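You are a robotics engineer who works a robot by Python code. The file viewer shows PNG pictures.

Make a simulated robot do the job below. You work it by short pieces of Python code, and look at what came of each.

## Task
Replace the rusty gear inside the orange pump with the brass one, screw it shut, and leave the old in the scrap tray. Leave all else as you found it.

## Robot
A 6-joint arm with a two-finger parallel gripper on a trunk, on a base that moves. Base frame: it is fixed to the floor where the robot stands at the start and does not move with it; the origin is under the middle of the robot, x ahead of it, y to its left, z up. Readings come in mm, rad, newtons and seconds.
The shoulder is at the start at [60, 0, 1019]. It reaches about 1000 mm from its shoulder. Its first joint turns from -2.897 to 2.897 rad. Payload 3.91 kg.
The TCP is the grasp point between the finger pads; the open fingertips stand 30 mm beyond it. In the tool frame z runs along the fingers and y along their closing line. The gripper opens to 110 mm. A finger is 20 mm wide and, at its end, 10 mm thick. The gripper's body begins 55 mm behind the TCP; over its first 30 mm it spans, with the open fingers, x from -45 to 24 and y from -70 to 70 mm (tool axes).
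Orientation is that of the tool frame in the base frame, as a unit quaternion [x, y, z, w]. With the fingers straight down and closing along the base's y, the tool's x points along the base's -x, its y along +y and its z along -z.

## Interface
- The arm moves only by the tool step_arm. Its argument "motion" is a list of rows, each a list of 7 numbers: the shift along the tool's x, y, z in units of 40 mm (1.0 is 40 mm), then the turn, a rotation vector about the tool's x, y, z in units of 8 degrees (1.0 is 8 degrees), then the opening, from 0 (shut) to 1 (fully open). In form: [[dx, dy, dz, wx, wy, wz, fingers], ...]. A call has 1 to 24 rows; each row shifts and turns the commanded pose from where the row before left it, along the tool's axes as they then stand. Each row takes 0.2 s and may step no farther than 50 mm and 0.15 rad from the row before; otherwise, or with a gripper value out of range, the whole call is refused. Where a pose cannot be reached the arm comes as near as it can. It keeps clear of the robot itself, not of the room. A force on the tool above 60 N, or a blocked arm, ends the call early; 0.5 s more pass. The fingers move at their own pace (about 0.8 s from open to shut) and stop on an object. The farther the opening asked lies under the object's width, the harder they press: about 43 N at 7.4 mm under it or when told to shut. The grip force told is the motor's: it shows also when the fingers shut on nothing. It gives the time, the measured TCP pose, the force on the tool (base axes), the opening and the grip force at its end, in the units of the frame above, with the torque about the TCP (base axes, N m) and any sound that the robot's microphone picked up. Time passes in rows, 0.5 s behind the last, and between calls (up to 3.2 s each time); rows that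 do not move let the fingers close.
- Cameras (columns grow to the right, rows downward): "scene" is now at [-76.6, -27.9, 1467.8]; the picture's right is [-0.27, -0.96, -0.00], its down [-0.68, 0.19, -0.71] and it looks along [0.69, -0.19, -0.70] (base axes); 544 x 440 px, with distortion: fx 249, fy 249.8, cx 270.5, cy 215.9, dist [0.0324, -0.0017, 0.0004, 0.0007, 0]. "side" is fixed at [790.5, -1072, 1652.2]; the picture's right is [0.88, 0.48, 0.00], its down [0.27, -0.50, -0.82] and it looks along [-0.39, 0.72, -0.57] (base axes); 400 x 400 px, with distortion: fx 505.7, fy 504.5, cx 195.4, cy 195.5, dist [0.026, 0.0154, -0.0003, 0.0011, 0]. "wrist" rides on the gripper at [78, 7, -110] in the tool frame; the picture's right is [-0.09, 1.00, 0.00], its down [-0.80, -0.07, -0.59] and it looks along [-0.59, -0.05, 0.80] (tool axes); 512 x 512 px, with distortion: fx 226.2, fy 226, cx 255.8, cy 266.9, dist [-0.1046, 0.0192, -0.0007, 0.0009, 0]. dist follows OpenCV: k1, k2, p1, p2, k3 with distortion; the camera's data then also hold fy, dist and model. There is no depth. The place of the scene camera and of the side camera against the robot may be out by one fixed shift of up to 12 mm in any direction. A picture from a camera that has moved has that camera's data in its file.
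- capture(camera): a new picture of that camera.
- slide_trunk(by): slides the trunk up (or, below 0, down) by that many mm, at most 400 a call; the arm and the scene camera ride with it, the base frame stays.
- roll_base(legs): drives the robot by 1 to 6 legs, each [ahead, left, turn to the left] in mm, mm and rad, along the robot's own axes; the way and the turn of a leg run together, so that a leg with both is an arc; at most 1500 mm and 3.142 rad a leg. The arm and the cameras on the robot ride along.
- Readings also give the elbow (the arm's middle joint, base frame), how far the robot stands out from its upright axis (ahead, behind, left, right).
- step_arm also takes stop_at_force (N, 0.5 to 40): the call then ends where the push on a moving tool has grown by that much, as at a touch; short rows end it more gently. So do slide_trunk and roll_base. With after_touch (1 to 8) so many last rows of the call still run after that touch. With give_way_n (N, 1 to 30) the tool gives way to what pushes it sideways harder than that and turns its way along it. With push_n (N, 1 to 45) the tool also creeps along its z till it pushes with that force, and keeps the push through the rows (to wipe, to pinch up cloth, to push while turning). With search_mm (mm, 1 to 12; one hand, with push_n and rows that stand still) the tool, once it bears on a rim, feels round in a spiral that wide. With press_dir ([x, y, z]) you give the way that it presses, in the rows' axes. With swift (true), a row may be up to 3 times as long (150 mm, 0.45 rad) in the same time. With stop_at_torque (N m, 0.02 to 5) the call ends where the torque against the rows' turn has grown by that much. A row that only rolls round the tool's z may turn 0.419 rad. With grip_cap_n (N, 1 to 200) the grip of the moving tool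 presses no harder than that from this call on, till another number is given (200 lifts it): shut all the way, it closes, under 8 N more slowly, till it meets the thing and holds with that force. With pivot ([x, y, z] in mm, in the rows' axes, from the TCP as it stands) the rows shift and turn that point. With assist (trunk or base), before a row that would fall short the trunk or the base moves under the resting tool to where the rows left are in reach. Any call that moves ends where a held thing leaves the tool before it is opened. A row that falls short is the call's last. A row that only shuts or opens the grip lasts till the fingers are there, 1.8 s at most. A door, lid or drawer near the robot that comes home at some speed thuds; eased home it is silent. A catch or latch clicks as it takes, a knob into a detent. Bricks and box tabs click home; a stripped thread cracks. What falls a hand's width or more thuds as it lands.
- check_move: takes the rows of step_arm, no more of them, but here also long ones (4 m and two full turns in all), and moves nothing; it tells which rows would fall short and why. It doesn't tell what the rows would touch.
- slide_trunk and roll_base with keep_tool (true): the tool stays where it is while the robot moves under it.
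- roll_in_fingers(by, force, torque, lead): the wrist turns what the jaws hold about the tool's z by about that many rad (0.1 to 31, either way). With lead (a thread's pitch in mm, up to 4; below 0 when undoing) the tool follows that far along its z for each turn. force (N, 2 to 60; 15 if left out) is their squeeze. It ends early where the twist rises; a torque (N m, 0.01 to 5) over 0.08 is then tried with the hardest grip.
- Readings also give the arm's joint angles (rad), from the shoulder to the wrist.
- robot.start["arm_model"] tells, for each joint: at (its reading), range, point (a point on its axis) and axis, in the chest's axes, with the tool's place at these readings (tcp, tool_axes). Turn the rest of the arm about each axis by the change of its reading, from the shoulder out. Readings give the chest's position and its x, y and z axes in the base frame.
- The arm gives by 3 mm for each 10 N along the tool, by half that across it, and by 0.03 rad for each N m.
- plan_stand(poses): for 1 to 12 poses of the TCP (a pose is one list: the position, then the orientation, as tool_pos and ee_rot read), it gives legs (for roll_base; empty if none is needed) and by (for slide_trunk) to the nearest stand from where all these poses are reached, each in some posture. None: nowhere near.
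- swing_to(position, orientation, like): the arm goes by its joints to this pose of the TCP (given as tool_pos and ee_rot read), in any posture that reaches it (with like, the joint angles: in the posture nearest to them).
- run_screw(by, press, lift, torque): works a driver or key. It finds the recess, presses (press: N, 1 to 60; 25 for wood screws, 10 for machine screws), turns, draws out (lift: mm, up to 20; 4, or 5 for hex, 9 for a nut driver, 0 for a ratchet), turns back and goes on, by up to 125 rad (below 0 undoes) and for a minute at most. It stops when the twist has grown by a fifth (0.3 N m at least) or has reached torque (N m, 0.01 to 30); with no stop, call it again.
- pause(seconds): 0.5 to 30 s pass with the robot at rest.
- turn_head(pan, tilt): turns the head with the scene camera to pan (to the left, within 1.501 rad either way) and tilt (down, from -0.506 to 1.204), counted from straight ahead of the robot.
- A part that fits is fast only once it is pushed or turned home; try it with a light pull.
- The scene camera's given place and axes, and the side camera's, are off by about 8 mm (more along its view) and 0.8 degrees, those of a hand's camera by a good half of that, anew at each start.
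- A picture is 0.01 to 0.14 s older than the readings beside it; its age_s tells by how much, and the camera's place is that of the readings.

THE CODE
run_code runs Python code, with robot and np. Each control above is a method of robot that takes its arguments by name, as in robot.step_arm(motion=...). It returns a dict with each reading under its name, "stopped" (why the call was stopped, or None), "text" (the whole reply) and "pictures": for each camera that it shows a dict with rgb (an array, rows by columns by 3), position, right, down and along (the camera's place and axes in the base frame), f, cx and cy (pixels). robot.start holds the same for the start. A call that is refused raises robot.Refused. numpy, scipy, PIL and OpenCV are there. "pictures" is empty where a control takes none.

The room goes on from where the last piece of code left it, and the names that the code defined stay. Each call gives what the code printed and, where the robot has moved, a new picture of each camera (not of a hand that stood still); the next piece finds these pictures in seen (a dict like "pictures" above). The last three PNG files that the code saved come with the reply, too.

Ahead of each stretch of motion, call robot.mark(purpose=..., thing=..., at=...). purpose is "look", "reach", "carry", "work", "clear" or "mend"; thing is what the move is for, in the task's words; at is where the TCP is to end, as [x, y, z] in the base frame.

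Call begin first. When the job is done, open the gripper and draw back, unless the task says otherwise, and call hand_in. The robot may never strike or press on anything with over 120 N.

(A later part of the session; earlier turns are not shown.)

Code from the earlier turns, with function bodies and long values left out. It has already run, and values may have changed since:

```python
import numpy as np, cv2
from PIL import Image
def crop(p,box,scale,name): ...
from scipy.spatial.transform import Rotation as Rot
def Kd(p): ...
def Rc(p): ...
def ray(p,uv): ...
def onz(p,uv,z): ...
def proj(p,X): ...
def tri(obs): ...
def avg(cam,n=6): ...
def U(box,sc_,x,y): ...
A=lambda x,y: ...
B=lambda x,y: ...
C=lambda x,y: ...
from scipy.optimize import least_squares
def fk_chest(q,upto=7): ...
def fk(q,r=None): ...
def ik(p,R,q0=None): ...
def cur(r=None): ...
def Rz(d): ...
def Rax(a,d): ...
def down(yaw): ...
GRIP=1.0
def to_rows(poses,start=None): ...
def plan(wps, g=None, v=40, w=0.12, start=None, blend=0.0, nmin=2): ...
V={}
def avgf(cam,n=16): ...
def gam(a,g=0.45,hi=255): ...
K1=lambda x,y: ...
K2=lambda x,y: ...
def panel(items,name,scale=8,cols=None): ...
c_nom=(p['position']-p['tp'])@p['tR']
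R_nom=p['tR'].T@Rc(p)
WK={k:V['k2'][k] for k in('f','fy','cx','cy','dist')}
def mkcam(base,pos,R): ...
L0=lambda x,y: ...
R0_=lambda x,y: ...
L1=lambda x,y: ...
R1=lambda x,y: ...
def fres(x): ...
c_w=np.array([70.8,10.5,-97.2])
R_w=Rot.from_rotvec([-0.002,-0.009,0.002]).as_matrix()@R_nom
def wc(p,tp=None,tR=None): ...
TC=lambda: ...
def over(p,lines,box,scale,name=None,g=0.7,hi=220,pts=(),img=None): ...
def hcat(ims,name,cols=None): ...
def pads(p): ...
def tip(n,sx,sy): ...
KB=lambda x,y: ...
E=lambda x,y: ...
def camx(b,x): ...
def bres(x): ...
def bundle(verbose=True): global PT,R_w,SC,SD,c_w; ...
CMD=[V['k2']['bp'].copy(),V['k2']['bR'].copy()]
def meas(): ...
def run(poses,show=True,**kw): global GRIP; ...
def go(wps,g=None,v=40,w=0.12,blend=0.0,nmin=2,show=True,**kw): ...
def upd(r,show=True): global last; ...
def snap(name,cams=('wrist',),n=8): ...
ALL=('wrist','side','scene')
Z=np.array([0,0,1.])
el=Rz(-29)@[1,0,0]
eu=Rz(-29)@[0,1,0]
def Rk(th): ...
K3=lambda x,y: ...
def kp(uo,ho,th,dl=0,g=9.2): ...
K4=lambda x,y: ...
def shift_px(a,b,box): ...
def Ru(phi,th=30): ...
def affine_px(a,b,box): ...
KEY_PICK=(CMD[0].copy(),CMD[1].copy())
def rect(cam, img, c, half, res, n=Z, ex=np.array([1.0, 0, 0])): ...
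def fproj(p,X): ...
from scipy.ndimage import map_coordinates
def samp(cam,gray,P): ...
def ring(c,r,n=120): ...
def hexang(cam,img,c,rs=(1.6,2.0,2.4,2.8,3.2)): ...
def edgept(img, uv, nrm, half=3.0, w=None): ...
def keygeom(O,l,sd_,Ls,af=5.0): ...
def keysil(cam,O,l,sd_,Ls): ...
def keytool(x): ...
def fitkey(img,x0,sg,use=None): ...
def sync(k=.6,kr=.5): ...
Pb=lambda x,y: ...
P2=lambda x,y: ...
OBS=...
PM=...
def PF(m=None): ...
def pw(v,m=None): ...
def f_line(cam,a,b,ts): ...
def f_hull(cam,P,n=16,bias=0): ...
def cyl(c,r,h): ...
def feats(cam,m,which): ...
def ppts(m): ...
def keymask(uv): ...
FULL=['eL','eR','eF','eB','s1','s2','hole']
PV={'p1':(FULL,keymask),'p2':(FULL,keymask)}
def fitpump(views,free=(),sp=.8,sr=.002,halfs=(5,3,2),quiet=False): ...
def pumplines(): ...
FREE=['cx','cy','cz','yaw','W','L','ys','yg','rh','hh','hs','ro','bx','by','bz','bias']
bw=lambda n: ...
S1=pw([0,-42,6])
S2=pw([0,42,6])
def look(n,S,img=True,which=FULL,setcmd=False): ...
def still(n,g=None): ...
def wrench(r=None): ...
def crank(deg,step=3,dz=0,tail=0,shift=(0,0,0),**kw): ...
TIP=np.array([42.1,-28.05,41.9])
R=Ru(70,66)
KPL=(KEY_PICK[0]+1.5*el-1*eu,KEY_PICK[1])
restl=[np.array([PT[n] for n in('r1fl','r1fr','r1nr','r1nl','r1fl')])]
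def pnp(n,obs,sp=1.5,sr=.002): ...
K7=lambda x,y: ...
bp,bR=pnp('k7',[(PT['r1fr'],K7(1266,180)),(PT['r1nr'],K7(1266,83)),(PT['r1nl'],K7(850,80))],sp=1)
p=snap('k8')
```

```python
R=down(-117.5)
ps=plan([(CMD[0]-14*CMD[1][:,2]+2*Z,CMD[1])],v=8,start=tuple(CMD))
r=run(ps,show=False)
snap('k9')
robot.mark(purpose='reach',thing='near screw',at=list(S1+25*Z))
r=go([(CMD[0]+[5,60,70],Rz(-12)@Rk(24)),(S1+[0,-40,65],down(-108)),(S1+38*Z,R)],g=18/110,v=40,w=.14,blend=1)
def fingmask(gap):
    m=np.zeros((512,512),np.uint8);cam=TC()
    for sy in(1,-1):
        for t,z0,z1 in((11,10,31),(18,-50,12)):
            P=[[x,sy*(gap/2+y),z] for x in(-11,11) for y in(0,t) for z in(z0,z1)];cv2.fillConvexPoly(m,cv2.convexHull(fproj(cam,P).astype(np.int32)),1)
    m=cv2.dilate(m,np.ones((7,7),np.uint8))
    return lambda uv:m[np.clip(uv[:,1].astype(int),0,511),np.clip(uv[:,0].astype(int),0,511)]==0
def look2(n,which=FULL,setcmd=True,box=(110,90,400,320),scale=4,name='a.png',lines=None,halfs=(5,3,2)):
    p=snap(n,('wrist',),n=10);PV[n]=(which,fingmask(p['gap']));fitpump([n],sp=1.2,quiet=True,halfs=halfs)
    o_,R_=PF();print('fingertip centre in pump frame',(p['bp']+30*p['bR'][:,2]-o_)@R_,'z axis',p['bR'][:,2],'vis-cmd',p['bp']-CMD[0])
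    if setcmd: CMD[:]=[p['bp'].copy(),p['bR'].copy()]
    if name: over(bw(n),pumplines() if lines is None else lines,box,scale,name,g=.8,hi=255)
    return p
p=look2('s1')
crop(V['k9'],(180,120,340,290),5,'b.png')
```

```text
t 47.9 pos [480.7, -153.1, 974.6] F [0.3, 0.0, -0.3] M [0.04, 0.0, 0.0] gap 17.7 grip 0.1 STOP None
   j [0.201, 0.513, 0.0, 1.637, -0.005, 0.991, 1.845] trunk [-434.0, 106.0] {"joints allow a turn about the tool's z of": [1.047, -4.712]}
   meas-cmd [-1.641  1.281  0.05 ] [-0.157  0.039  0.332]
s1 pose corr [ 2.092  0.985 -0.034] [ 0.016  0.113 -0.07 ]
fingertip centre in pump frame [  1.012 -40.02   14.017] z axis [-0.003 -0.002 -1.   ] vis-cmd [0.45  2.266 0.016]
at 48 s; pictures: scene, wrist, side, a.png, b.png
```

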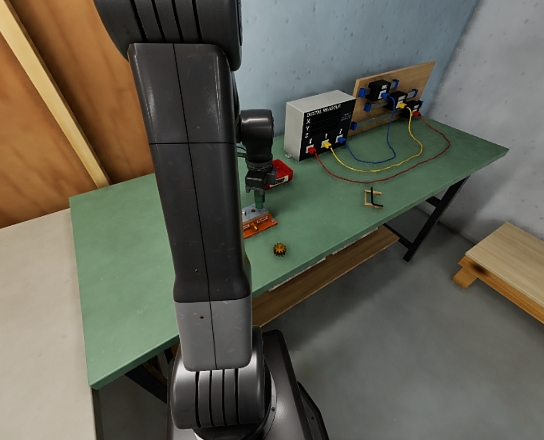

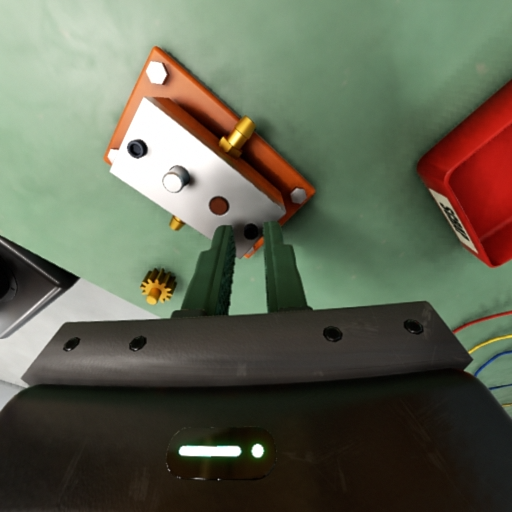

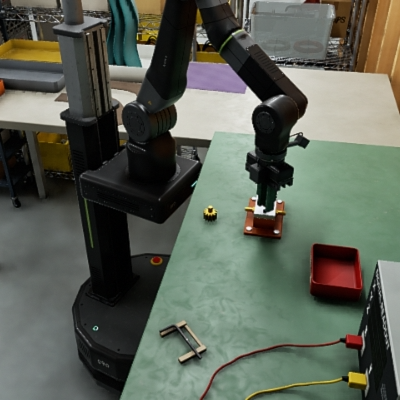

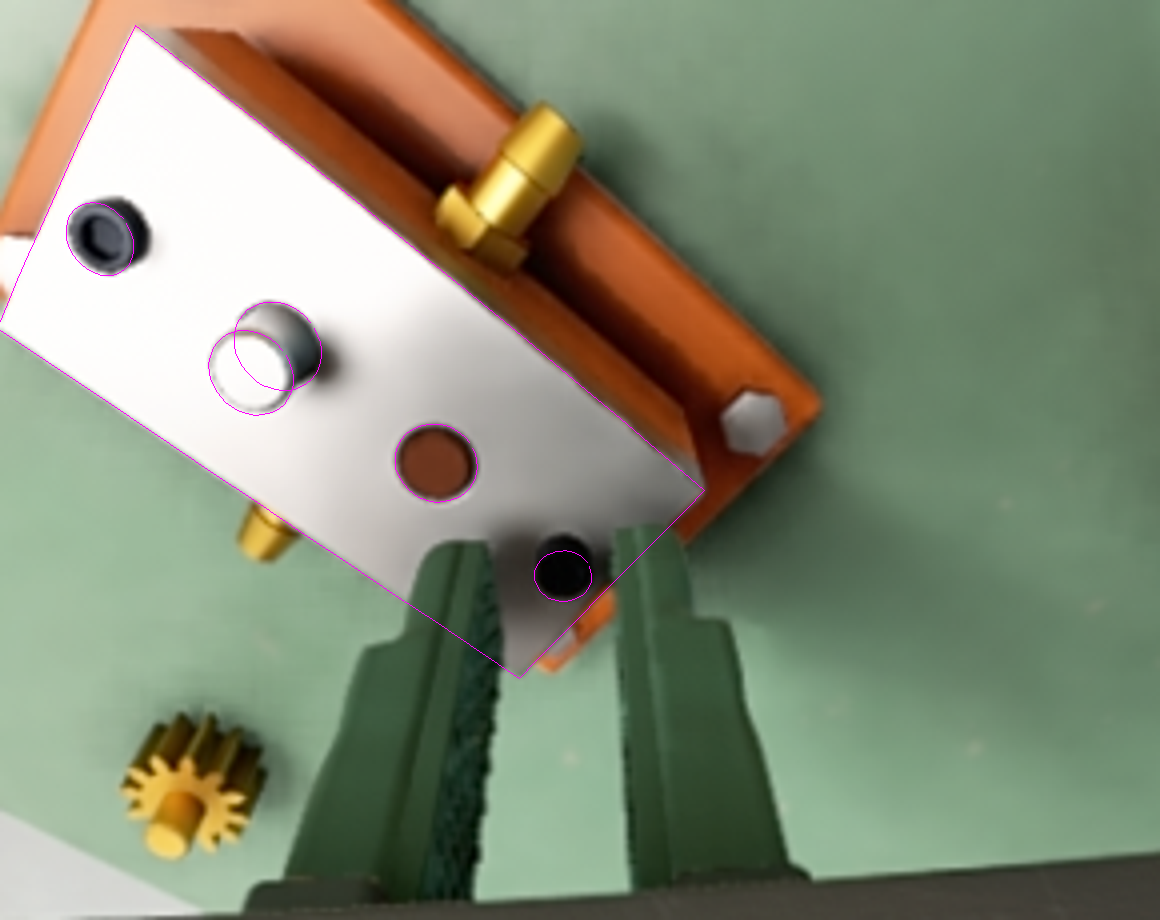

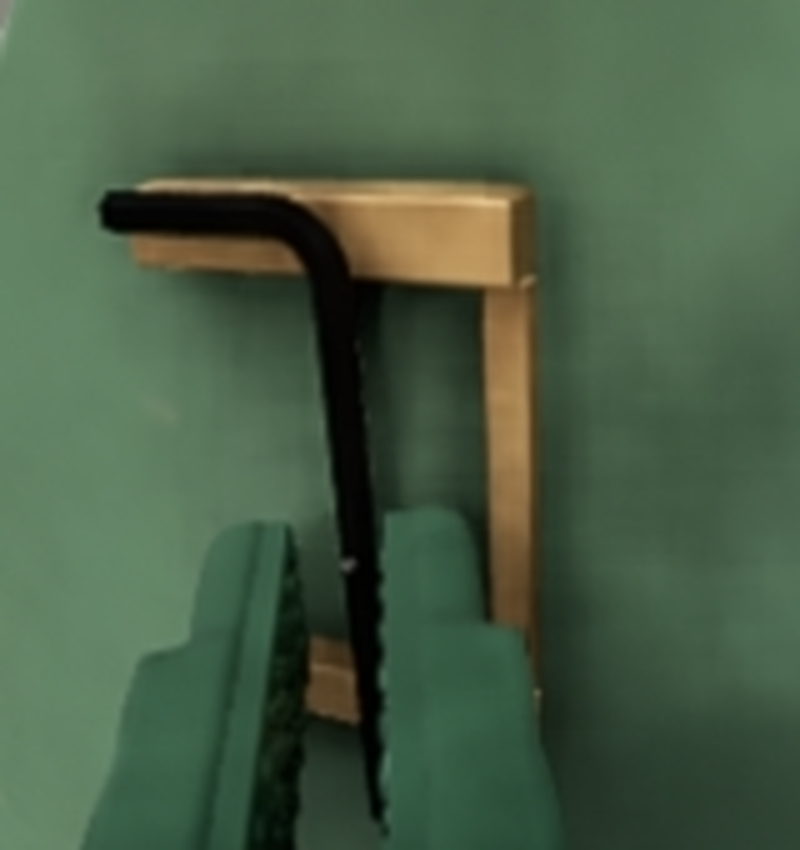

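```python
def fitall(views,free,sp=.8,sr=.0025,halfs=(2.5,2)):
    global c_w,R_w
    free=list(free);n0=len(free)+8
    x=np.r_[c_w-c_nom,Rot.from_matrix(R_w@R_nom.T).as_rotvec(),.7,9.7,[PM[k] for k in free],np.zeros(6*len(views))]
    for i,v in enumerate(views): x[n0+6*i:n0+6*i+6]=np.r_[V[v]['bp']-V[v]['tp'],Rot.from_matrix(V[v]['bR']@V[v]['tR'].T).as_rotvec()]
    mu=np.r_[np.zeros(7),10,x[8:n0],np.zeros(6*len(views))];sg=np.r_[[8]*3,[.008]*3,1,.4,[.3 if k=='bias' else 5 for k in free],([sp]*3+[sr]*3)*len(views)]
    def un(x):
        m=dict(PM);m.update(zip(free,x[8:n0]));ps={};cams={};cw=c_nom+x[:3];Rw=Rot.from_rotvec(x[3:6]).as_matrix()@R_nom
        for i,v in enumerate(views):
            e=x[n0+6*i:n0+6*i+6];ps[v]=(V[v]['tp']+e[:3],Rot.from_rotvec(e[3:]).as_matrix()@V[v]['tR']);cams[v]=mkcam(WK,ps[v][0]+ps[v][1]@cw,ps[v][1]@Rw)
        return m,ps,cams,cw,Rw
    for half in halfs:
        m,ps,cams,_,_=un(x);ob={}
        for v in views:
            for k,(uv,N) in feats(cams[v],m,PV[v][0]).items():
                ok=PV[v][1](uv)&(uv[:,1]>3)&(uv[:,1]<300)&(uv[:,0]>3)&(uv[:,0]<508)
                e=[edgept(V[v]['rgb'],u,n,half) if o_ else (u,0) for u,n,o_ in zip(uv,N,ok)]
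                ob[v,k]=(np.array([a for a,_ in e]),np.array([min(1,g/25)*(g>7) for _,g in e]))
        def rf(x):
            m,ps,cams,_,_=un(x);r=[];pp=ppts(m)
            for v in views:
                for k,(uv,N) in feats(cams[v],m,PV[v][0]).items(): r.append(((ob[v,k][0]-uv)*N).sum(1)*ob[v,k][1])
                for n,vv,uv in OBS:
                    if vv==v and n in pp: r.append((fproj(cams[v],pp[n])-uv)*1.5)
            return np.concatenate(r)
        o=least_squares(lambda x:np.r_[rf(x)/.4,fres(x[:8])/.5,(x-mu)/sg],x,x_scale=sg,loss='soft_l1',f_scale=1.5,max_nfev=12);x=o.x
    m,ps,_,c_w,R_w=un(x);PM.update({k:float(m[k]) for k in free});print(c_w,x[3:8],{k:round(PM[k],2) for k in free})
    for i,v in enumerate(views):
        V[v]['bp'],V[v]['bR']=ps[v];print(v,'pose corr',x[n0+6*i:n0+6*i+3],np.degrees(x[n0+6*i+3:n0+6*i+6]))
def edgept(img,uv,nrm,half=3.0):
    from scipy.ndimage import gaussian_filter1d
    t=np.linspace(-half,half,int(half*16)+1);x0=max(0,int(uv[0])-8);y0=max(0,int(uv[1])-8);im=np.asarray(img[y0:y0+18,x0:x0+18],float)
    v=np.array([map_coordinates(im[...,c],[uv[1]-y0+t*nrm[1],uv[0]-x0+t*nrm[0]],order=1,mode='nearest') for c in range(3)])
    g=np.linalg.norm(gaussian_filter1d(v,5,axis=1,order=1),axis=0);i=np.argmax(g)
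    lo,hi=max(0,i-8),min(len(t),i+9);ww=np.clip(g[lo:hi]-.5*g[i],0,None)+1e-9;tt=(t[lo:hi]*ww).sum()/ww.sum()
    return np.array(uv)+tt*np.array(nrm),g[i]*8
Q=lambda x,y:U((110,90),4,x,y)
OBS+=[('boltFR','s1',Q(753,423)),('shaft','s1',Q(250,372))]
import time;t0=time.time()
cw_old,Rw_old=c_w.copy(),R_w.copy()
fitall(['p1','p2','p6','p8','q1','q3','q4','s1'],FREE);print(time.time()-t0)
p=V['s1'];o_,R_=PF();print((p['bp']+30*p['bR'][:,2]-o_)@R_)
```

```text
[ 70.709  10.601 -97.482] [-0.001 -0.007  0.002  0.734  9.668] {'cx': 468.32, 'cy': -114.4, 'cz': 932.15, 'yaw': 17.51, 'W': 24.73, 'L': 51.36, 'ys': 41.63, 'yg': 14.82, 'rh': 4.81, 'hh': 6.44, 'hs': 13.5, 'ro': 6.7, 'bx': 32.59, 'by': 63.25, 'bz': -37.43, 'bias': -0.35}
p1 pose corr [-0.04   0.232 -0.183] [ 0.197 -0.036  0.221]
p2 pose corr [-0.678  0.045 -0.603] [-0.169  0.065 -0.044]
p6 pose corr [0.579 1.075 0.266] [ 0.027  0.047 -0.172]
p8 pose corr [-0.939 -0.606 -0.207] [ 0.014 -0.062  0.026]
q1 pose corr [ 0.531 -0.615  0.182] [-0.166  0.057  0.109]
q3 pose corr [-0.078 -0.443  0.036] [ 0.088  0.124 -0.162]
q4 pose corr [0.094 0.365 0.81 ] [ 0.013 -0.045  0.015]
s1 pose corr [ 0.394  0.094 -0.26 ] [ 0.028 -0.013  0.024]
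5.952044486999512
[  0.347 -40.263  12.549]
at 48 s; pictures: none, as the robot has not moved
```

```python
PM['ys']=41.8;VIEWS=['p1','p2','p6','p8','q1','q3','q4','s1']
fitall(VIEWS,[k for k in FREE if k!='ys'],halfs=(3,2))
p=V['s1'];CMD[:]=[p['bp'].copy(),p['bR'].copy()];R=down(-117.5);ys=PM['ys']
r=go([(pw([0,-ys,38]),R),(pw([0,-ys,28]),R)],v=2.5,stop_at_force=3)
p=look2('s2')
```

```text
[ 70.791  10.598 -97.758] [-0.002 -0.007  0.002  0.797  9.679] {'cx': 468.32, 'cy': -114.25, 'cz': 931.81, 'yaw': 17.52, 'W': 24.83, 'L': 51.57, 'yg': 14.88, 'rh': 4.83, 'hh': 6.46, 'hs': 13.55, 'ro': 6.74, 'bx': 32.71, 'by': 63.49, 'bz': -37.58, 'bias': -0.36}
p1 pose corr [ 0.032  0.162 -0.063] [ 0.196 -0.037  0.224]
p2 pose corr [-0.726 -0.114 -0.622] [-0.173  0.068 -0.045]
p6 pose corr [0.57  0.9   0.205] [ 0.025  0.047 -0.173]
p8 pose corr [-0.857 -0.803 -0.208] [ 0.015 -0.065  0.022]
q1 pose corr [ 0.362 -0.462  0.171] [-0.162  0.061  0.11 ]
q3 pose corr [-0.207 -0.32  -0.009] [ 0.089  0.129 -0.16 ]
q4 pose corr [0.137 0.463 0.939] [ 0.015 -0.047  0.017]
s1 pose corr [ 0.542  0.208 -0.28 ] [ 0.028 -0.013  0.025]
t 50.0 pos [480.1, -154.8, 961.5] F [-1.0, -0.3, -1.0] M [-0.01, -0.01, -0.03] gap 17.7 grip 0.0 STOP stopped in row 8: the force on the tool changed by as much as was asked; the commanded pose now lies on the row's line, as far along as the tool got
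   j [0.206, 0.532, 0.0, 1.649, -0.005, 0.962, 1.85] trunk [-434.0, 106.0] {"joints allow a turn about the tool's z of": [1.047, -4.712], 'stopped in row 8': "the force on the tool changed by as much as was asked; the commanded pose now lies on the row's line, as far along as the tool got"}
   meas [ 479.612 -154.005  962.225]
s2 pose corr [ 0.313 -0.667  0.109] [ 0.027  0.073 -0.063]
fingertip centre in pump frame [ -1.239 -42.104   0.523] z axis [-0.004 -0.003 -1.   ] vis-cmd [ 0.313 -0.667  0.109]
at 50 s; pictures: scene, wrist, side, a.png
```

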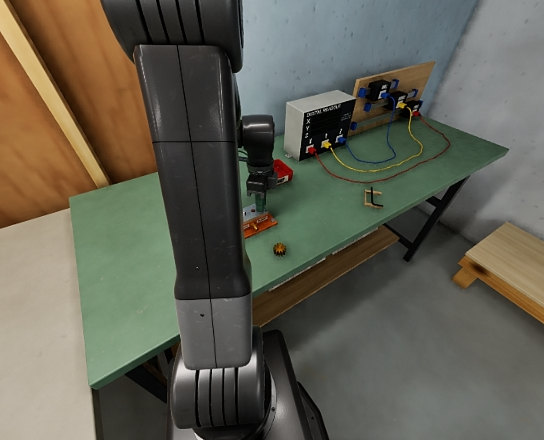

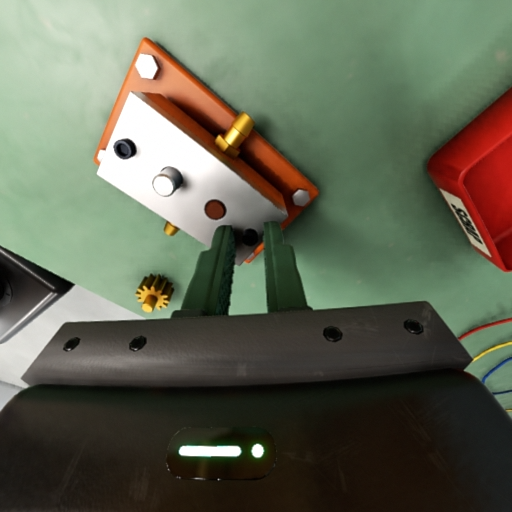

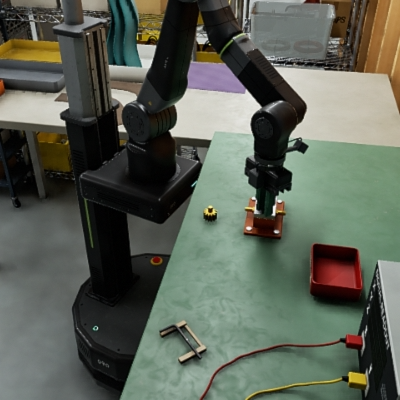

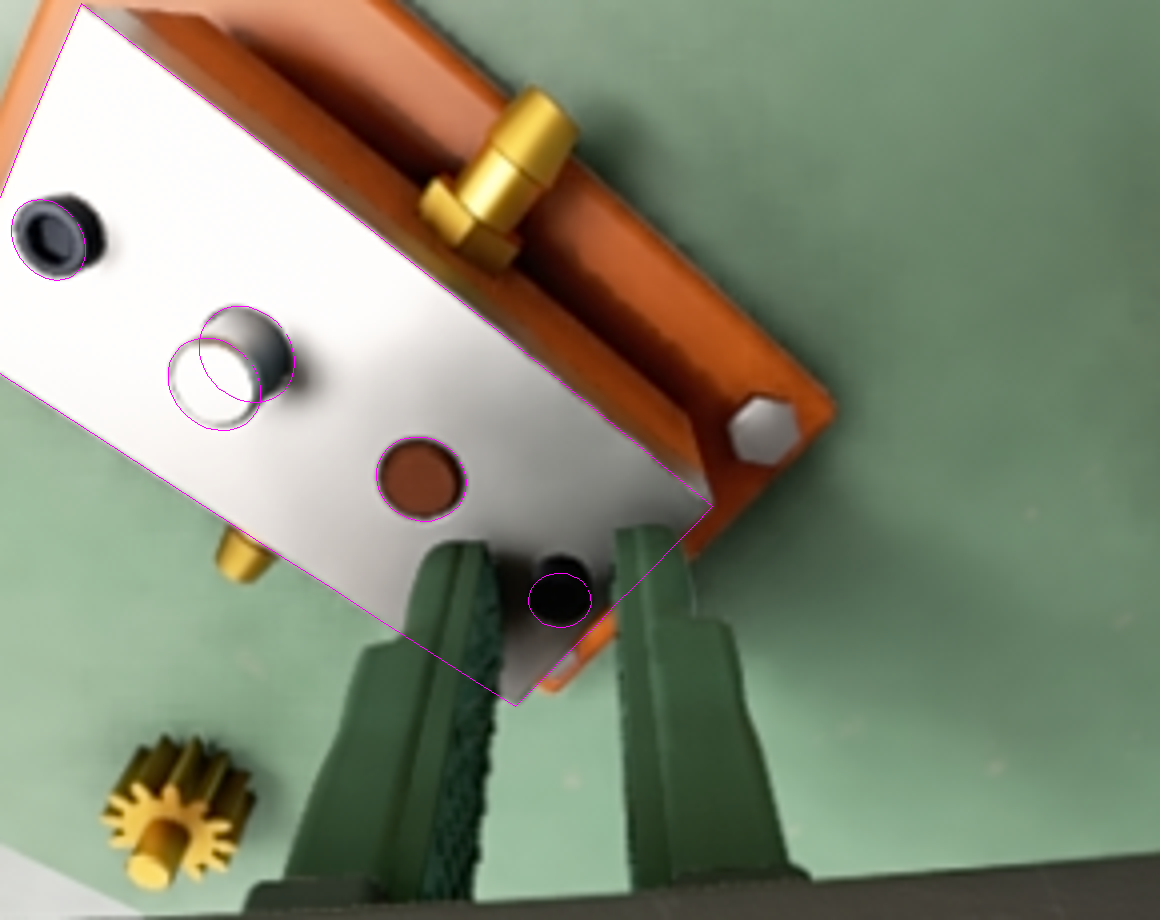

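```python
r=run([(pw([-.2,-ys,31.2]),R,GRIP)],show=False)
robot.mark(purpose='work',thing='unscrew the near screw',at=list(pw([0,-ys,40])))
r=upd(robot.roll_in_fingers(by=-12.6,force=15,lead=-1));print(r['text'])
CMD[:]=meas();GRIP=r['finger_gap']/110
NOS1=['eL','eR','eF','eB','s2','hole']
p=look2('s3',NOS1)
```

```text
t 77.7 pos [480.1, -155.1, 967.3] F [0.8, 0.0, 0.3] M [0.02, -0.01, -0.01] gap 15.7 grip 0.1 STOP None
   j [0.215, 0.527, 0.0, 1.637, 0.023, 0.972, -1.37] trunk [-434.0, 106.0] {'mean force': [-0.55, 0.2, -2.34], 'fingers rolled': -12.601, 'strokes': 5}
time: 77.7
tool_pos: [480.1, -155.1, 967.3]
ee_rot: [-0.54, 0.842, 0.006, 0.007]
contact_force: [0.8, 0.0, 0.3]
mean force: [-0.55, 0.2, -2.34]
moment: [0.02, -0.01, -0.01]
finger_gap: 15.7
grasp_force: 0.1
joint angles: [0.215, 0.527, 0.0, 1.637, 0.023, 0.972, -1.37]
elbow: [229.8, -35.6, 1416.6]
trunk travel left (down, up): [-434.0, 106.0]
robot x, y, heading: [1.2, -1.5, -0.002]
stands out: [546.0, 280.0, 280.0, 280.0]
chest position: [1.1, 0.5, 1019.1]
chest axes: [[1.0, 0.0, -0.0009], [0.0, 1.0, 0.0004], [0.0009, -0.0004, 1.0]]
head pan, tilt: [-0.269, 0.78]
fingers rolled: -12.601
strokes: 5
s3 pose corr [ 0.632  0.437 -0.744] [-0.011  0.017  0.054]
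fingertip centre in pump frame [  0.319 -41.543   4.31 ] z axis [ 0.005  0.017 -1.   ] vis-cmd [ 0.632  0.437 -0.744]
at 78 s; pictures: scene, wrist, side, a.png
```

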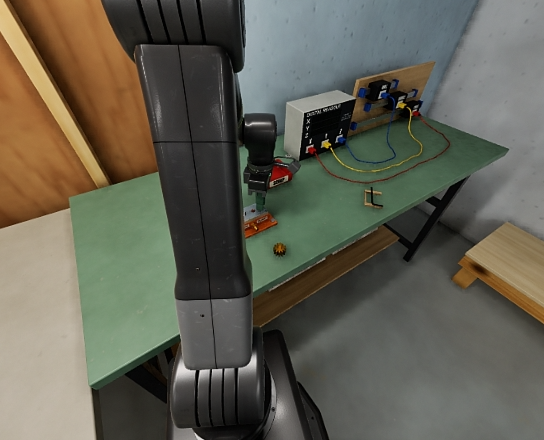

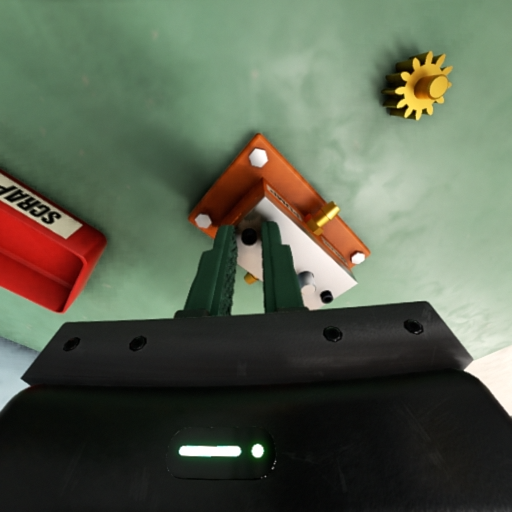

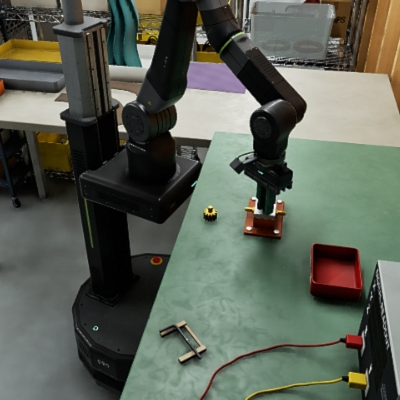

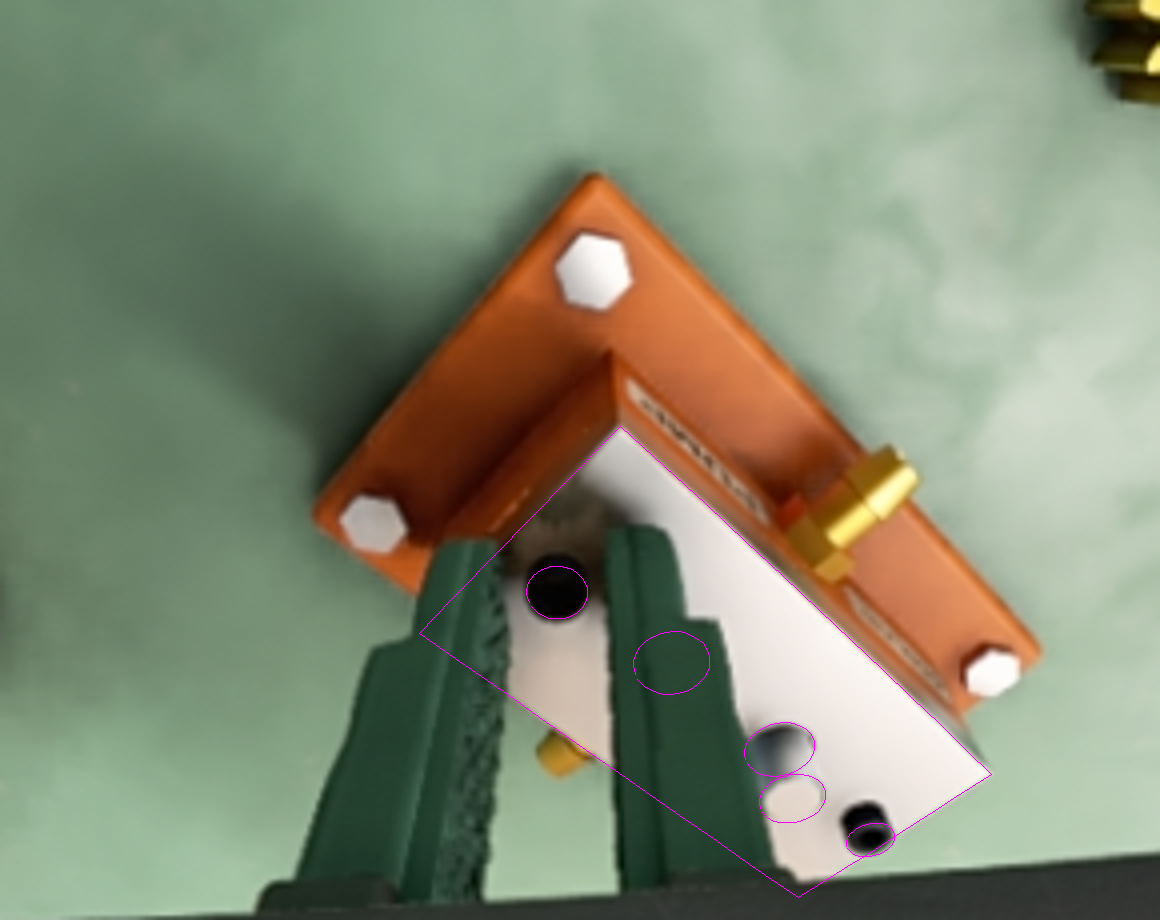

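```python
def fitscrew(n,sy,dz0=1.,sxy=.25,cam=None,base=None,mask=None):
    cam=cam or bw(n);x=np.array([0,0,dz0]);base=pw([0,sy*PM['ys'],0]) if base is None else base;mask=mask or PV[n][1]
    fh=lambda x:f_hull(cam,cyl(base+x,PM['rh'],PM['hh']),24,PM['bias'])
    for half in(3.5,2.5,2):
        uv,N=fh(x);ok=mask(uv);e=[edgept(V[n]['rgb'],u,m,half) for u,m in zip(uv,N)];E_=np.array([a for a,_ in e]);wt=np.array([min(1,g/15)*(g>4) for _,g in e])*ok
        o=least_squares(lambda x:np.r_[((E_-fh(x)[0])*N).sum(1)*wt/.3,x[:2]/sxy],x,loss='soft_l1');x=o.x
    print(n,'screw',sy,'shift',x,'rms',np.sqrt(np.mean(o.fun**2)).round(2),'n',(wt>0).sum());return x
for n in('s1','s2','s3'): fitscrew(n,-1);fitscrew(n,1,0)
```

```text
s1 screw -1 shift [0.165 0.109 0.472] rms 0.54 n 24
s1 screw 1 shift [-0.005 -0.035 -0.106] rms 0.41 n 24
s2 screw -1 shift [0.179 0.051 0.299] rms 0.67 n 24
s2 screw 1 shift [-0.079  0.013 -0.146] rms 0.44 n 24
s3 screw -1 shift [-0.118 -0.292  2.354] rms 0.62 n 22
s3 screw 1 shift [ 0.061  0.036 -0.007] rms 0.28 n 24
at 78 s; pictures: none, as the robot has not moved
```

```python
def yaw_of(R): x=-R[:,0];return np.degrees(np.arctan2(x[1],x[0]))
r=run([(pw([0,-ys,32.2]),down(yaw_of(CMD[1])),GRIP)],show=False)
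r=upd(robot.roll_in_fingers(by=-31,force=15,lead=-1));print(r['text'][-200:])
CMD[:]=meas();GRIP=r['finger_gap']/110 if r['grasp_force']<2 else 0.0
p=look2('s4',NOS1);fitscrew('s4',-1,7)
crop(avg('side'),(235,165,305,245),12,'b.png')
```

```text
t 123.8 pos [480.5, -154.2, 971.6] F [-1.0, 0.0, -0.1] M [-0.02, -0.01, 0.0] gap 8.7 grip 23.7 STOP it has come off its thread and is still held
   j [0.209, 0.518, 0.0, 1.635, 0.003, 0.986, -2.59] trunk [-434.0, 106.0] {'fingers rolled': -20.071, 'strokes': 7}
1]
chest axes: [[1.0, 0.0, -0.0009], [0.0, 1.0, 0.0004], [0.0009, -0.0004, 1.0]]
head pan, tilt: [-0.269, 0.78]
fingers rolled: -20.071
strokes: 7
stopped: it has come off its thread and is still held
s4 pose corr [-0.356 -0.481 -0.587] [-0.005 -0.004  0.008]
fingertip centre in pump frame [ -0.961 -42.078   9.487] z axis [ 0.001  0.002 -1.   ] vis-cmd [-0.356 -0.481 -0.587]
s4 screw -1 shift [ 0.013 -0.111  3.004] rms 0.51 n 5
at 124 s; pictures: scene, wrist, side, a.png, b.png
```

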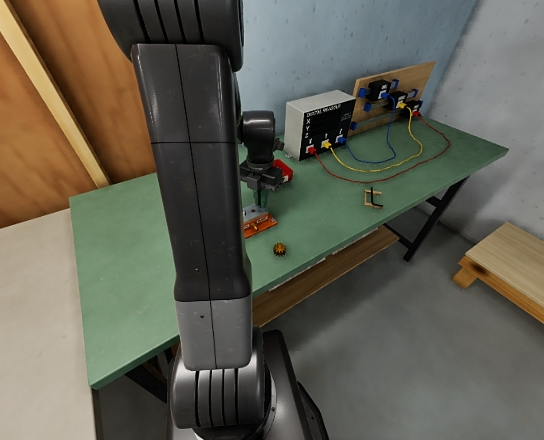

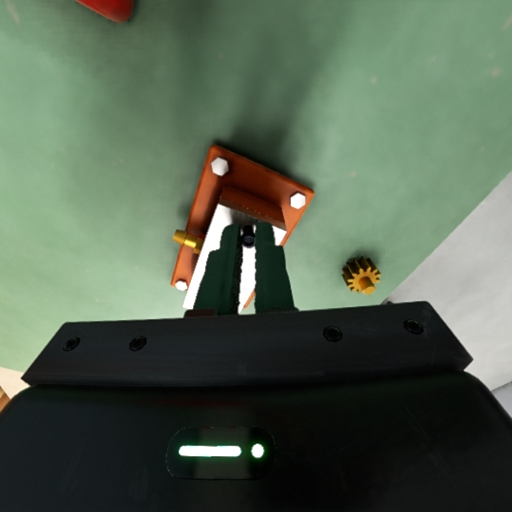

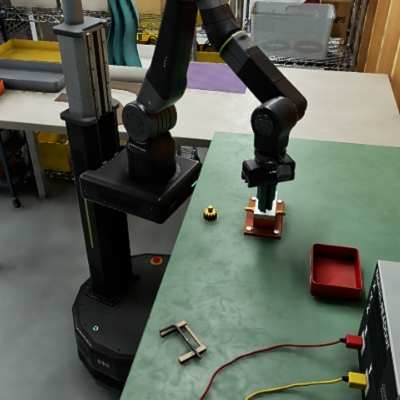

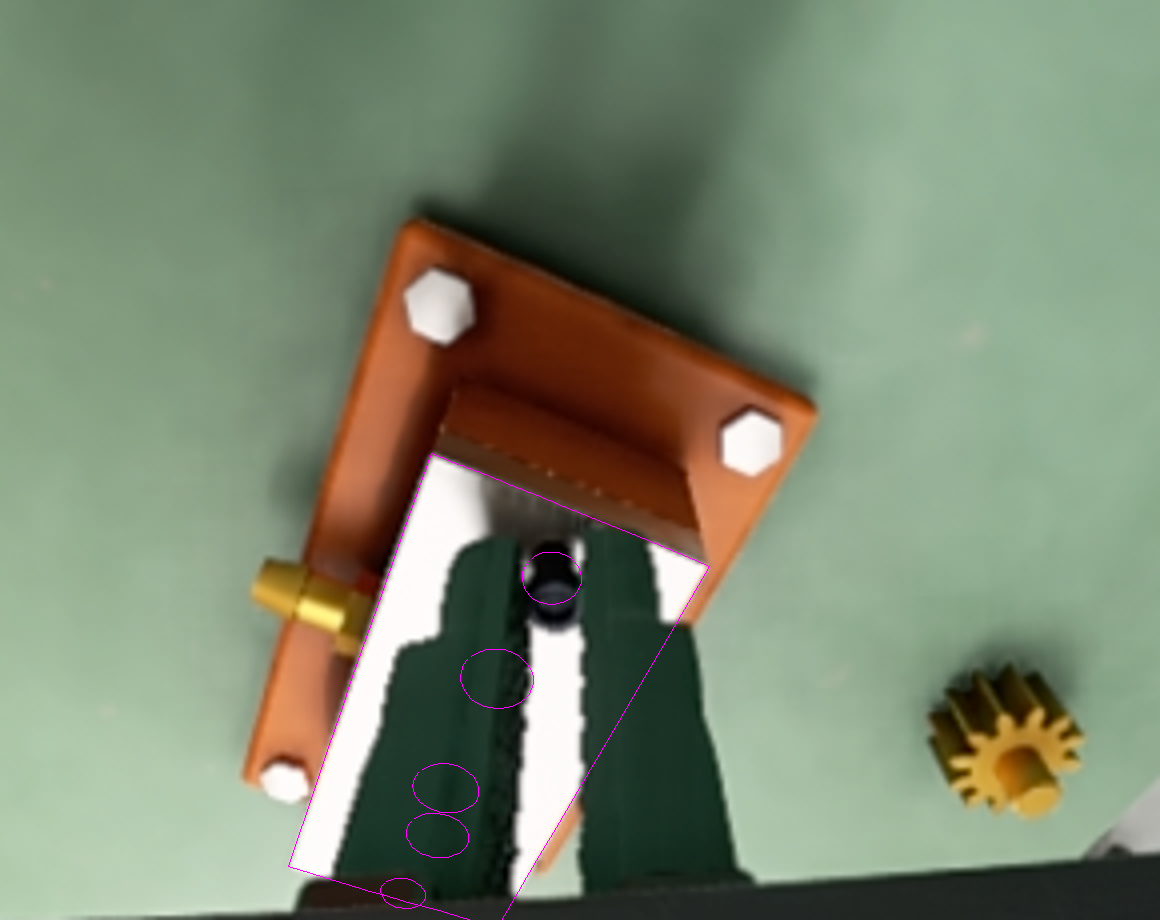

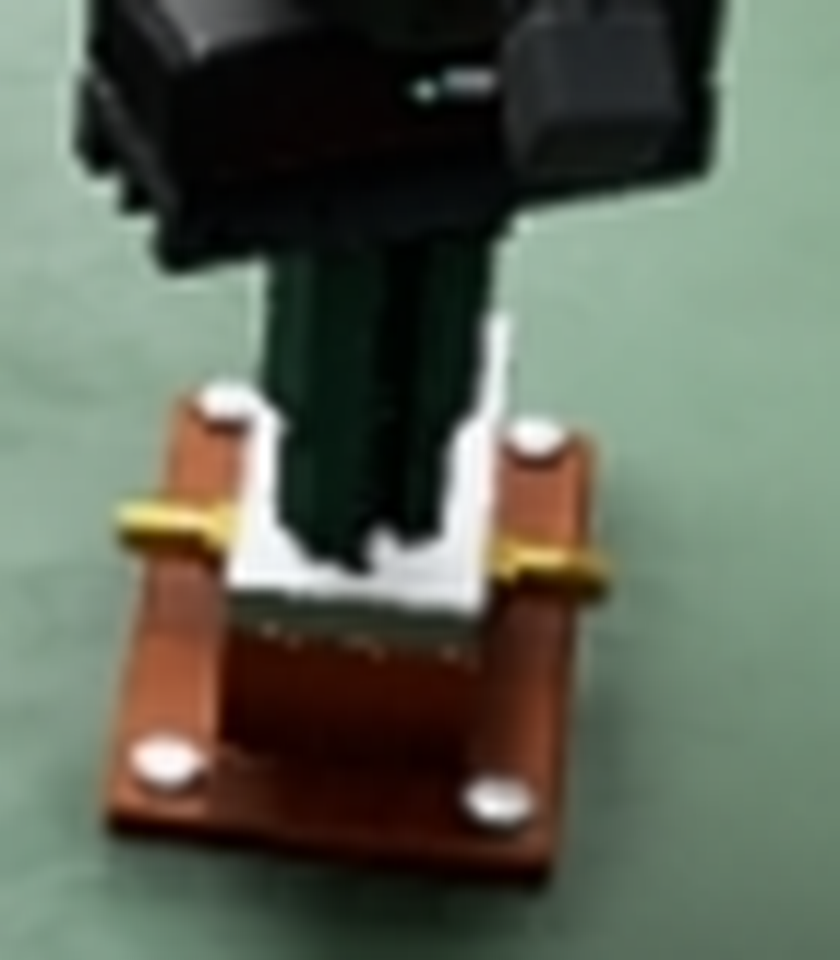

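```python
GRIP=(8.7-3.5)/110
robot.mark(purpose='clear',thing='near screw, left loose in the cover',at=list(pw([0,-ys,50])))
r=go((CMD[0]+[.4,.3,-2.4],CMD[1]),v=1.5,stop_at_force=2.5)
r=run(still(2,16/110))
p=look2('s5',NOS1,name=None);fitscrew('s5',-1,5)
robot.mark(purpose='reach',thing='far screw',at=list(pw([0,ys,31])))
y0=yaw_of(CMD[1]);print(y0)
r=go([(pw([0,-ys,52]),down(y0-18)),(pw([0,ys,52]),down(30)),(pw([0,ys,45]),down(17.5))],v=14,w=.14,blend=.7)
p=look2('t1',NOS1);fitscrew('t1',-1,5)
```

```text
t 124.7 pos [481.2, -155.0, 968.9] F [-0.2, 0.1, -0.4] M [-0.02, 0.01, 0.0] gap 8.7 grip 23.3 STOP None
   j [0.208, 0.524, 0.0, 1.637, 0.003, 0.981, -2.59] trunk [-434.0, 106.0] {"joints allow a turn about the tool's z of": [5.585, -0.349]}
   meas-cmd [ 1.206 -0.319  0.187] [ 0.005  0.004 -0.008]
t 125.7 pos [481.4, -155.0, 969.2] F [-0.1, 0.4, 0.3] M [0.02, 0.03, 0.0] gap 15.4 grip 0.0 STOP None
   j [0.208, 0.524, 0.0, 1.635, 0.003, 0.984, -2.59] trunk [-434.0, 106.0] {'mean force': [0.23, 0.12, -0.26], "joints allow a turn about the tool's z of": [5.585, -0.349]}
   meas-cmd [ 1.406 -0.369  0.487] [ 0.005  0.004 -0.008]
s5 pose corr [-1.19   0.424 -0.229] [-0.004  0.002 -0.019]
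fingertip centre in pump frame [ -0.269 -41.924   7.345] z axis [ 0.001  0.002 -1.   ] vis-cmd [0.216 0.055 0.257]
s5 screw -1 shift [ 0.107 -0.131  4.239] rms 1.37 n 22
136.44241457805555
t 129.5 pos [457.5, -73.8, 976.1] F [0.1, -0.8, -0.5] M [0.01, 0.03, 0.01] gap 15.4 grip 0.1 STOP None
   j [0.023, 0.429, 0.0, 1.761, 0.0, 0.951, -0.326] trunk [-434.0, 106.0] {"joints allow a turn about the tool's z of": [3.316, -2.618]}
   meas-cmd [ 2.095  0.441 -0.662] [ 0.     0.    -0.121]
t1 pose corr [-0.523  0.059 -0.671] [-0.109 -0.012  0.137]
fingertip centre in pump frame [ 1.64  41.748 13.667] z axis [ 0.    -0.002 -1.   ] vis-cmd [ 1.573  0.501 -1.333]
t1 screw -1 shift [-0.02   0.137  4.779] rms 1.35 n 24
at 129 s; pictures: scene, wrist, side, a.png
```

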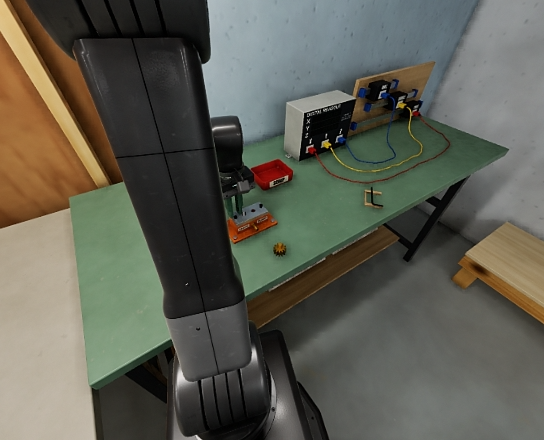

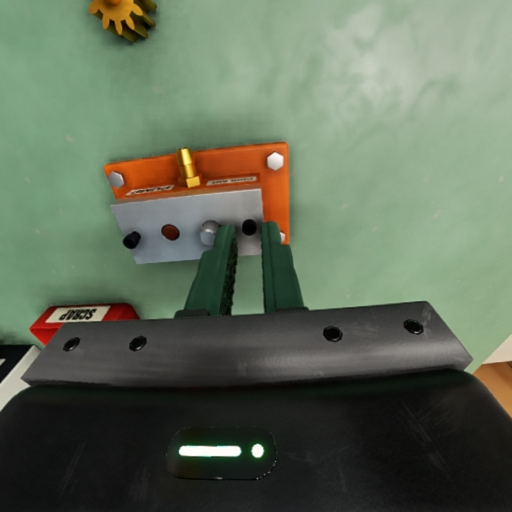

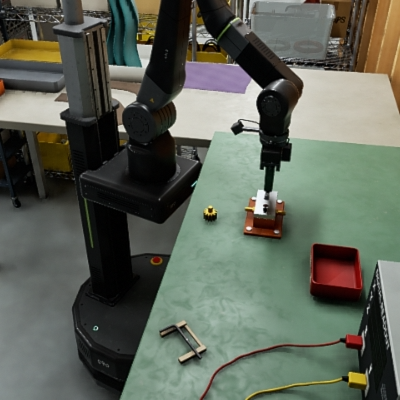

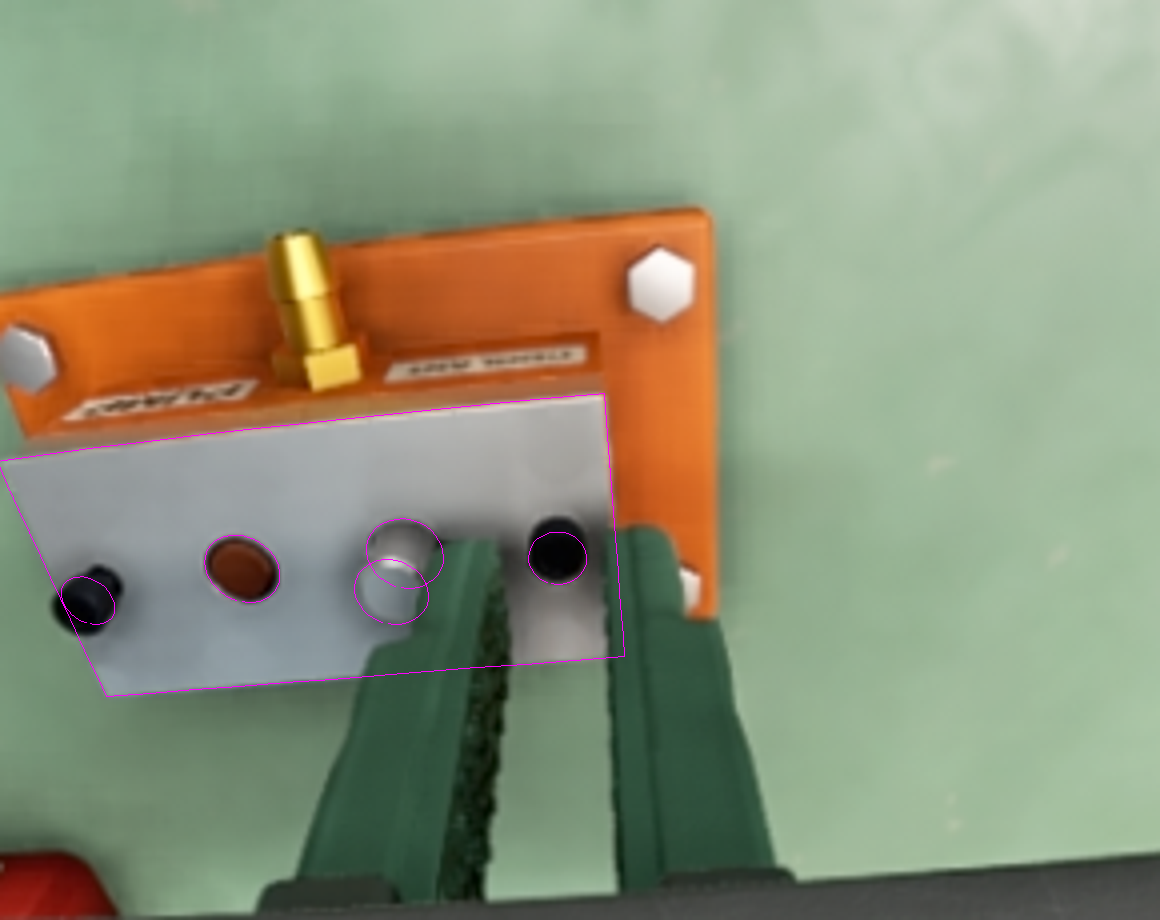

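```python
R=down(17.5)
r=go([(pw([0,ys+.3,39]),R),(pw([0,ys+.3,31.0]),R)],v=4,stop_at_force=4)
p=look2('t2',NOS1,name=None)
robot.mark(purpose='work',thing='unscrew the far screw',at=list(pw([0,ys,39])))
e=pw([0,ys+.3,31.0])-CMD[0]
if np.linalg.norm(e)>.8: run([(CMD[0]+e,R,GRIP)],show=False)
r=upd(robot.roll_in_fingers(by=-20,force=15,lead=-1));print(r['text'][-200:])
CMD[:]=meas();GRIP=r['finger_gap']/110 if r['grasp_force']<2 else (8.7-3.5)/110
NOS=['eL','eR','eF','eB','hole']
p=look2('t3',NOS);fitscrew('t3',1,3)
```

```text
t 130.7 pos [453.5, -74.1, 964.3] F [-0.5, -0.5, -0.1] M [-0.03, -0.02, -0.01] gap 15.4 grip 0.1 STOP None
   j [0.023, 0.445, 0.0, 1.782, 0.0, 0.916, -0.328] trunk [-434.0, 106.0] {"joints allow a turn about the tool's z of": [3.316, -2.618]}
   meas-cmd [-1.471 -0.023  2.16 ] [-0.017  0.113 -0.138]
t2 pose corr [ 0.903 -0.088 -0.902] [-0.042 -0.024 -0.006]
fingertip centre in pump frame [-0.629 42.15   2.257] z axis [-0.002 -0.001 -1.   ] vis-cmd [-0.568 -0.111  1.257]
t 175.6 pos [456.0, -75.0, 967.5] F [0.9, 0.6, 0.2] M [0.0, 0.0, -0.01] gap 16.6 grip 0.1 STOP None
   j [0.028, 0.45, 0.0, 1.759, 0.007, 0.949, -1.511] trunk [-434.0, 106.0] {'mean force': [0.48, -0.28, -3.35], 'fingers rolled': -20.001, 'strokes': 8}
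 280.0, 280.0, 280.0]
chest position: [0.9, 0.8, 1019.2]
chest axes: [[1.0, 0.0, -0.0007], [0.0, 1.0, 0.0001], [0.0007, -0.0001, 1.0]]
head pan, tilt: [-0.269, 0.78]
fingers rolled: -20.001
strokes: 8
t3 pose corr [-0.323  0.283 -0.553] [ 0.001  0.141 -0.033]
fingertip centre in pump frame [-0.221 41.697  5.765] z axis [-0.022  0.007 -1.   ] vis-cmd [-0.323  0.283 -0.553]
t3 screw 1 shift [-0.145 -1.263  5.297] rms 1.43 n 23
at 176 s; pictures: scene, wrist, side, a.png
```

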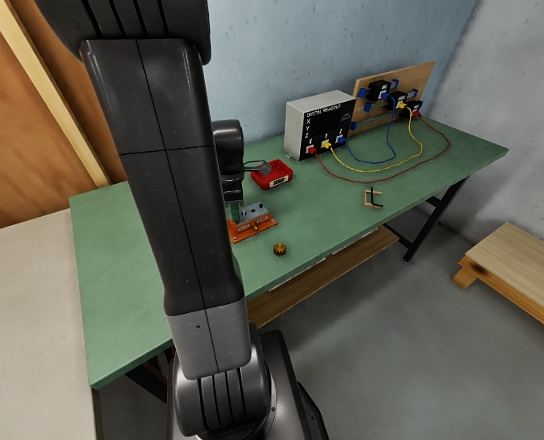

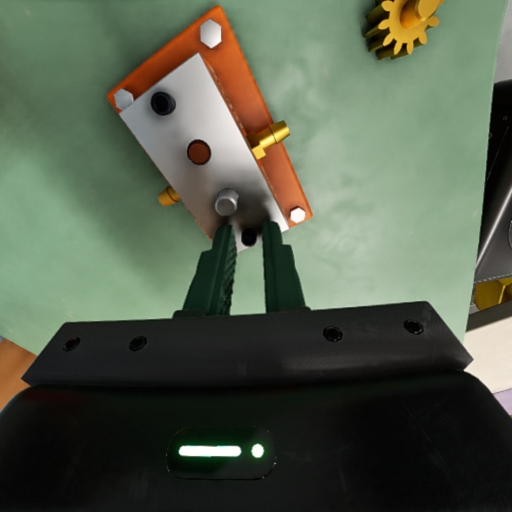

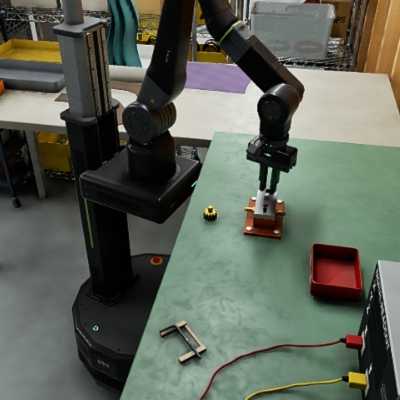

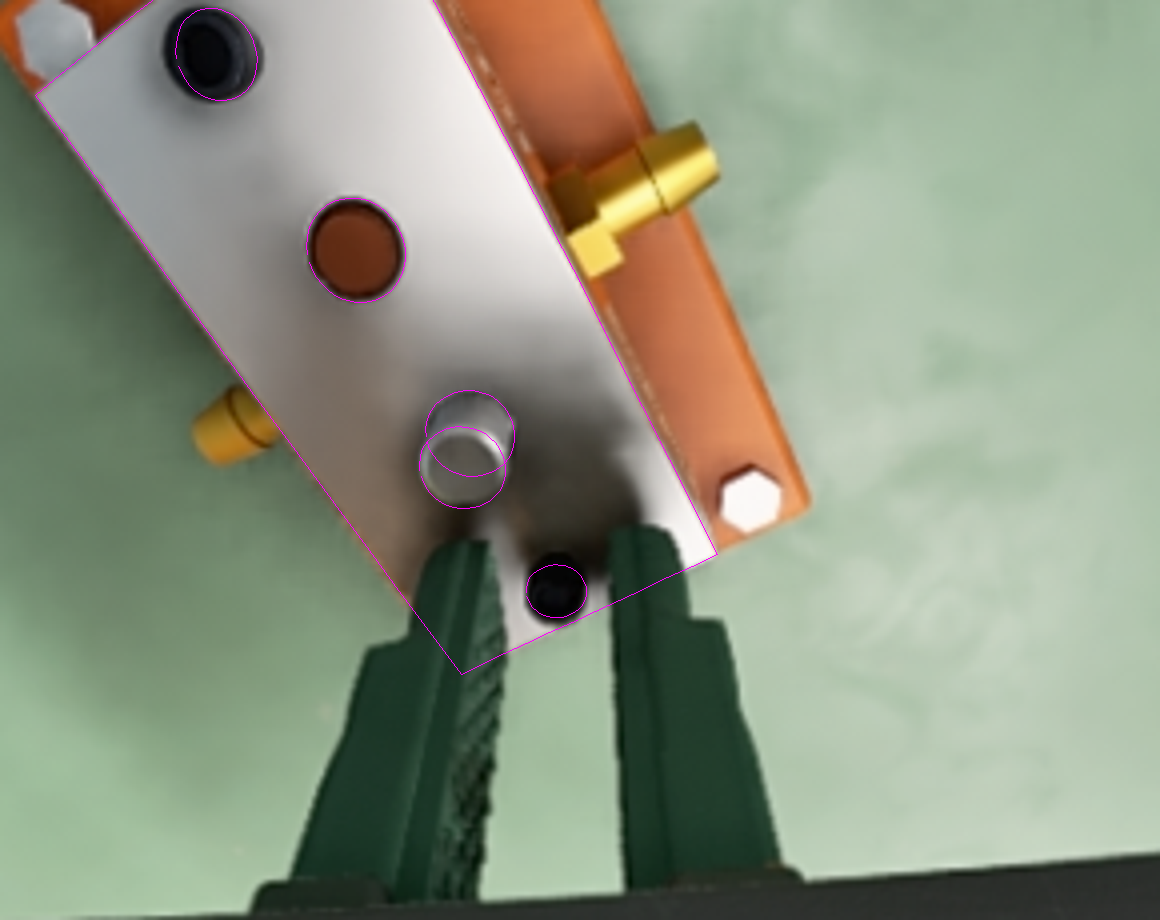

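```python
r=run([(pw([0,ys+.3,33.4]),down(yaw_of(CMD[1])),GRIP)],show=False)
r=upd(robot.roll_in_fingers(by=-20,force=15,lead=-1))
CMD[:]=meas();GRIP=r['finger_gap']/110 if r['grasp_force']<2 else (8.7-3.5)/110
p=look2('t4',NOS)
```

```text
t 206.9 pos [455.4, -73.8, 972.1] F [-1.0, -0.9, 0.1] M [0.01, 0.0, 0.01] gap 8.6 grip 13.5 STOP it has come off its thread and is still held
   j [0.017, 0.433, 0.0, 1.772, -0.005, 0.935, -2.571] trunk [-434.0, 106.0] {'fingers rolled': -13.614, 'strokes': 5}
t4 pose corr [ 0.493 -0.189  0.293] [-0.048 -0.002  0.013]
fingertip centre in pump frame [ 0.424 42.899 10.894] z axis [-0.002 -0.007 -1.   ] vis-cmd [ 0.493 -0.189  0.293]
at 207 s; pictures: scene, wrist, side, a.png
```

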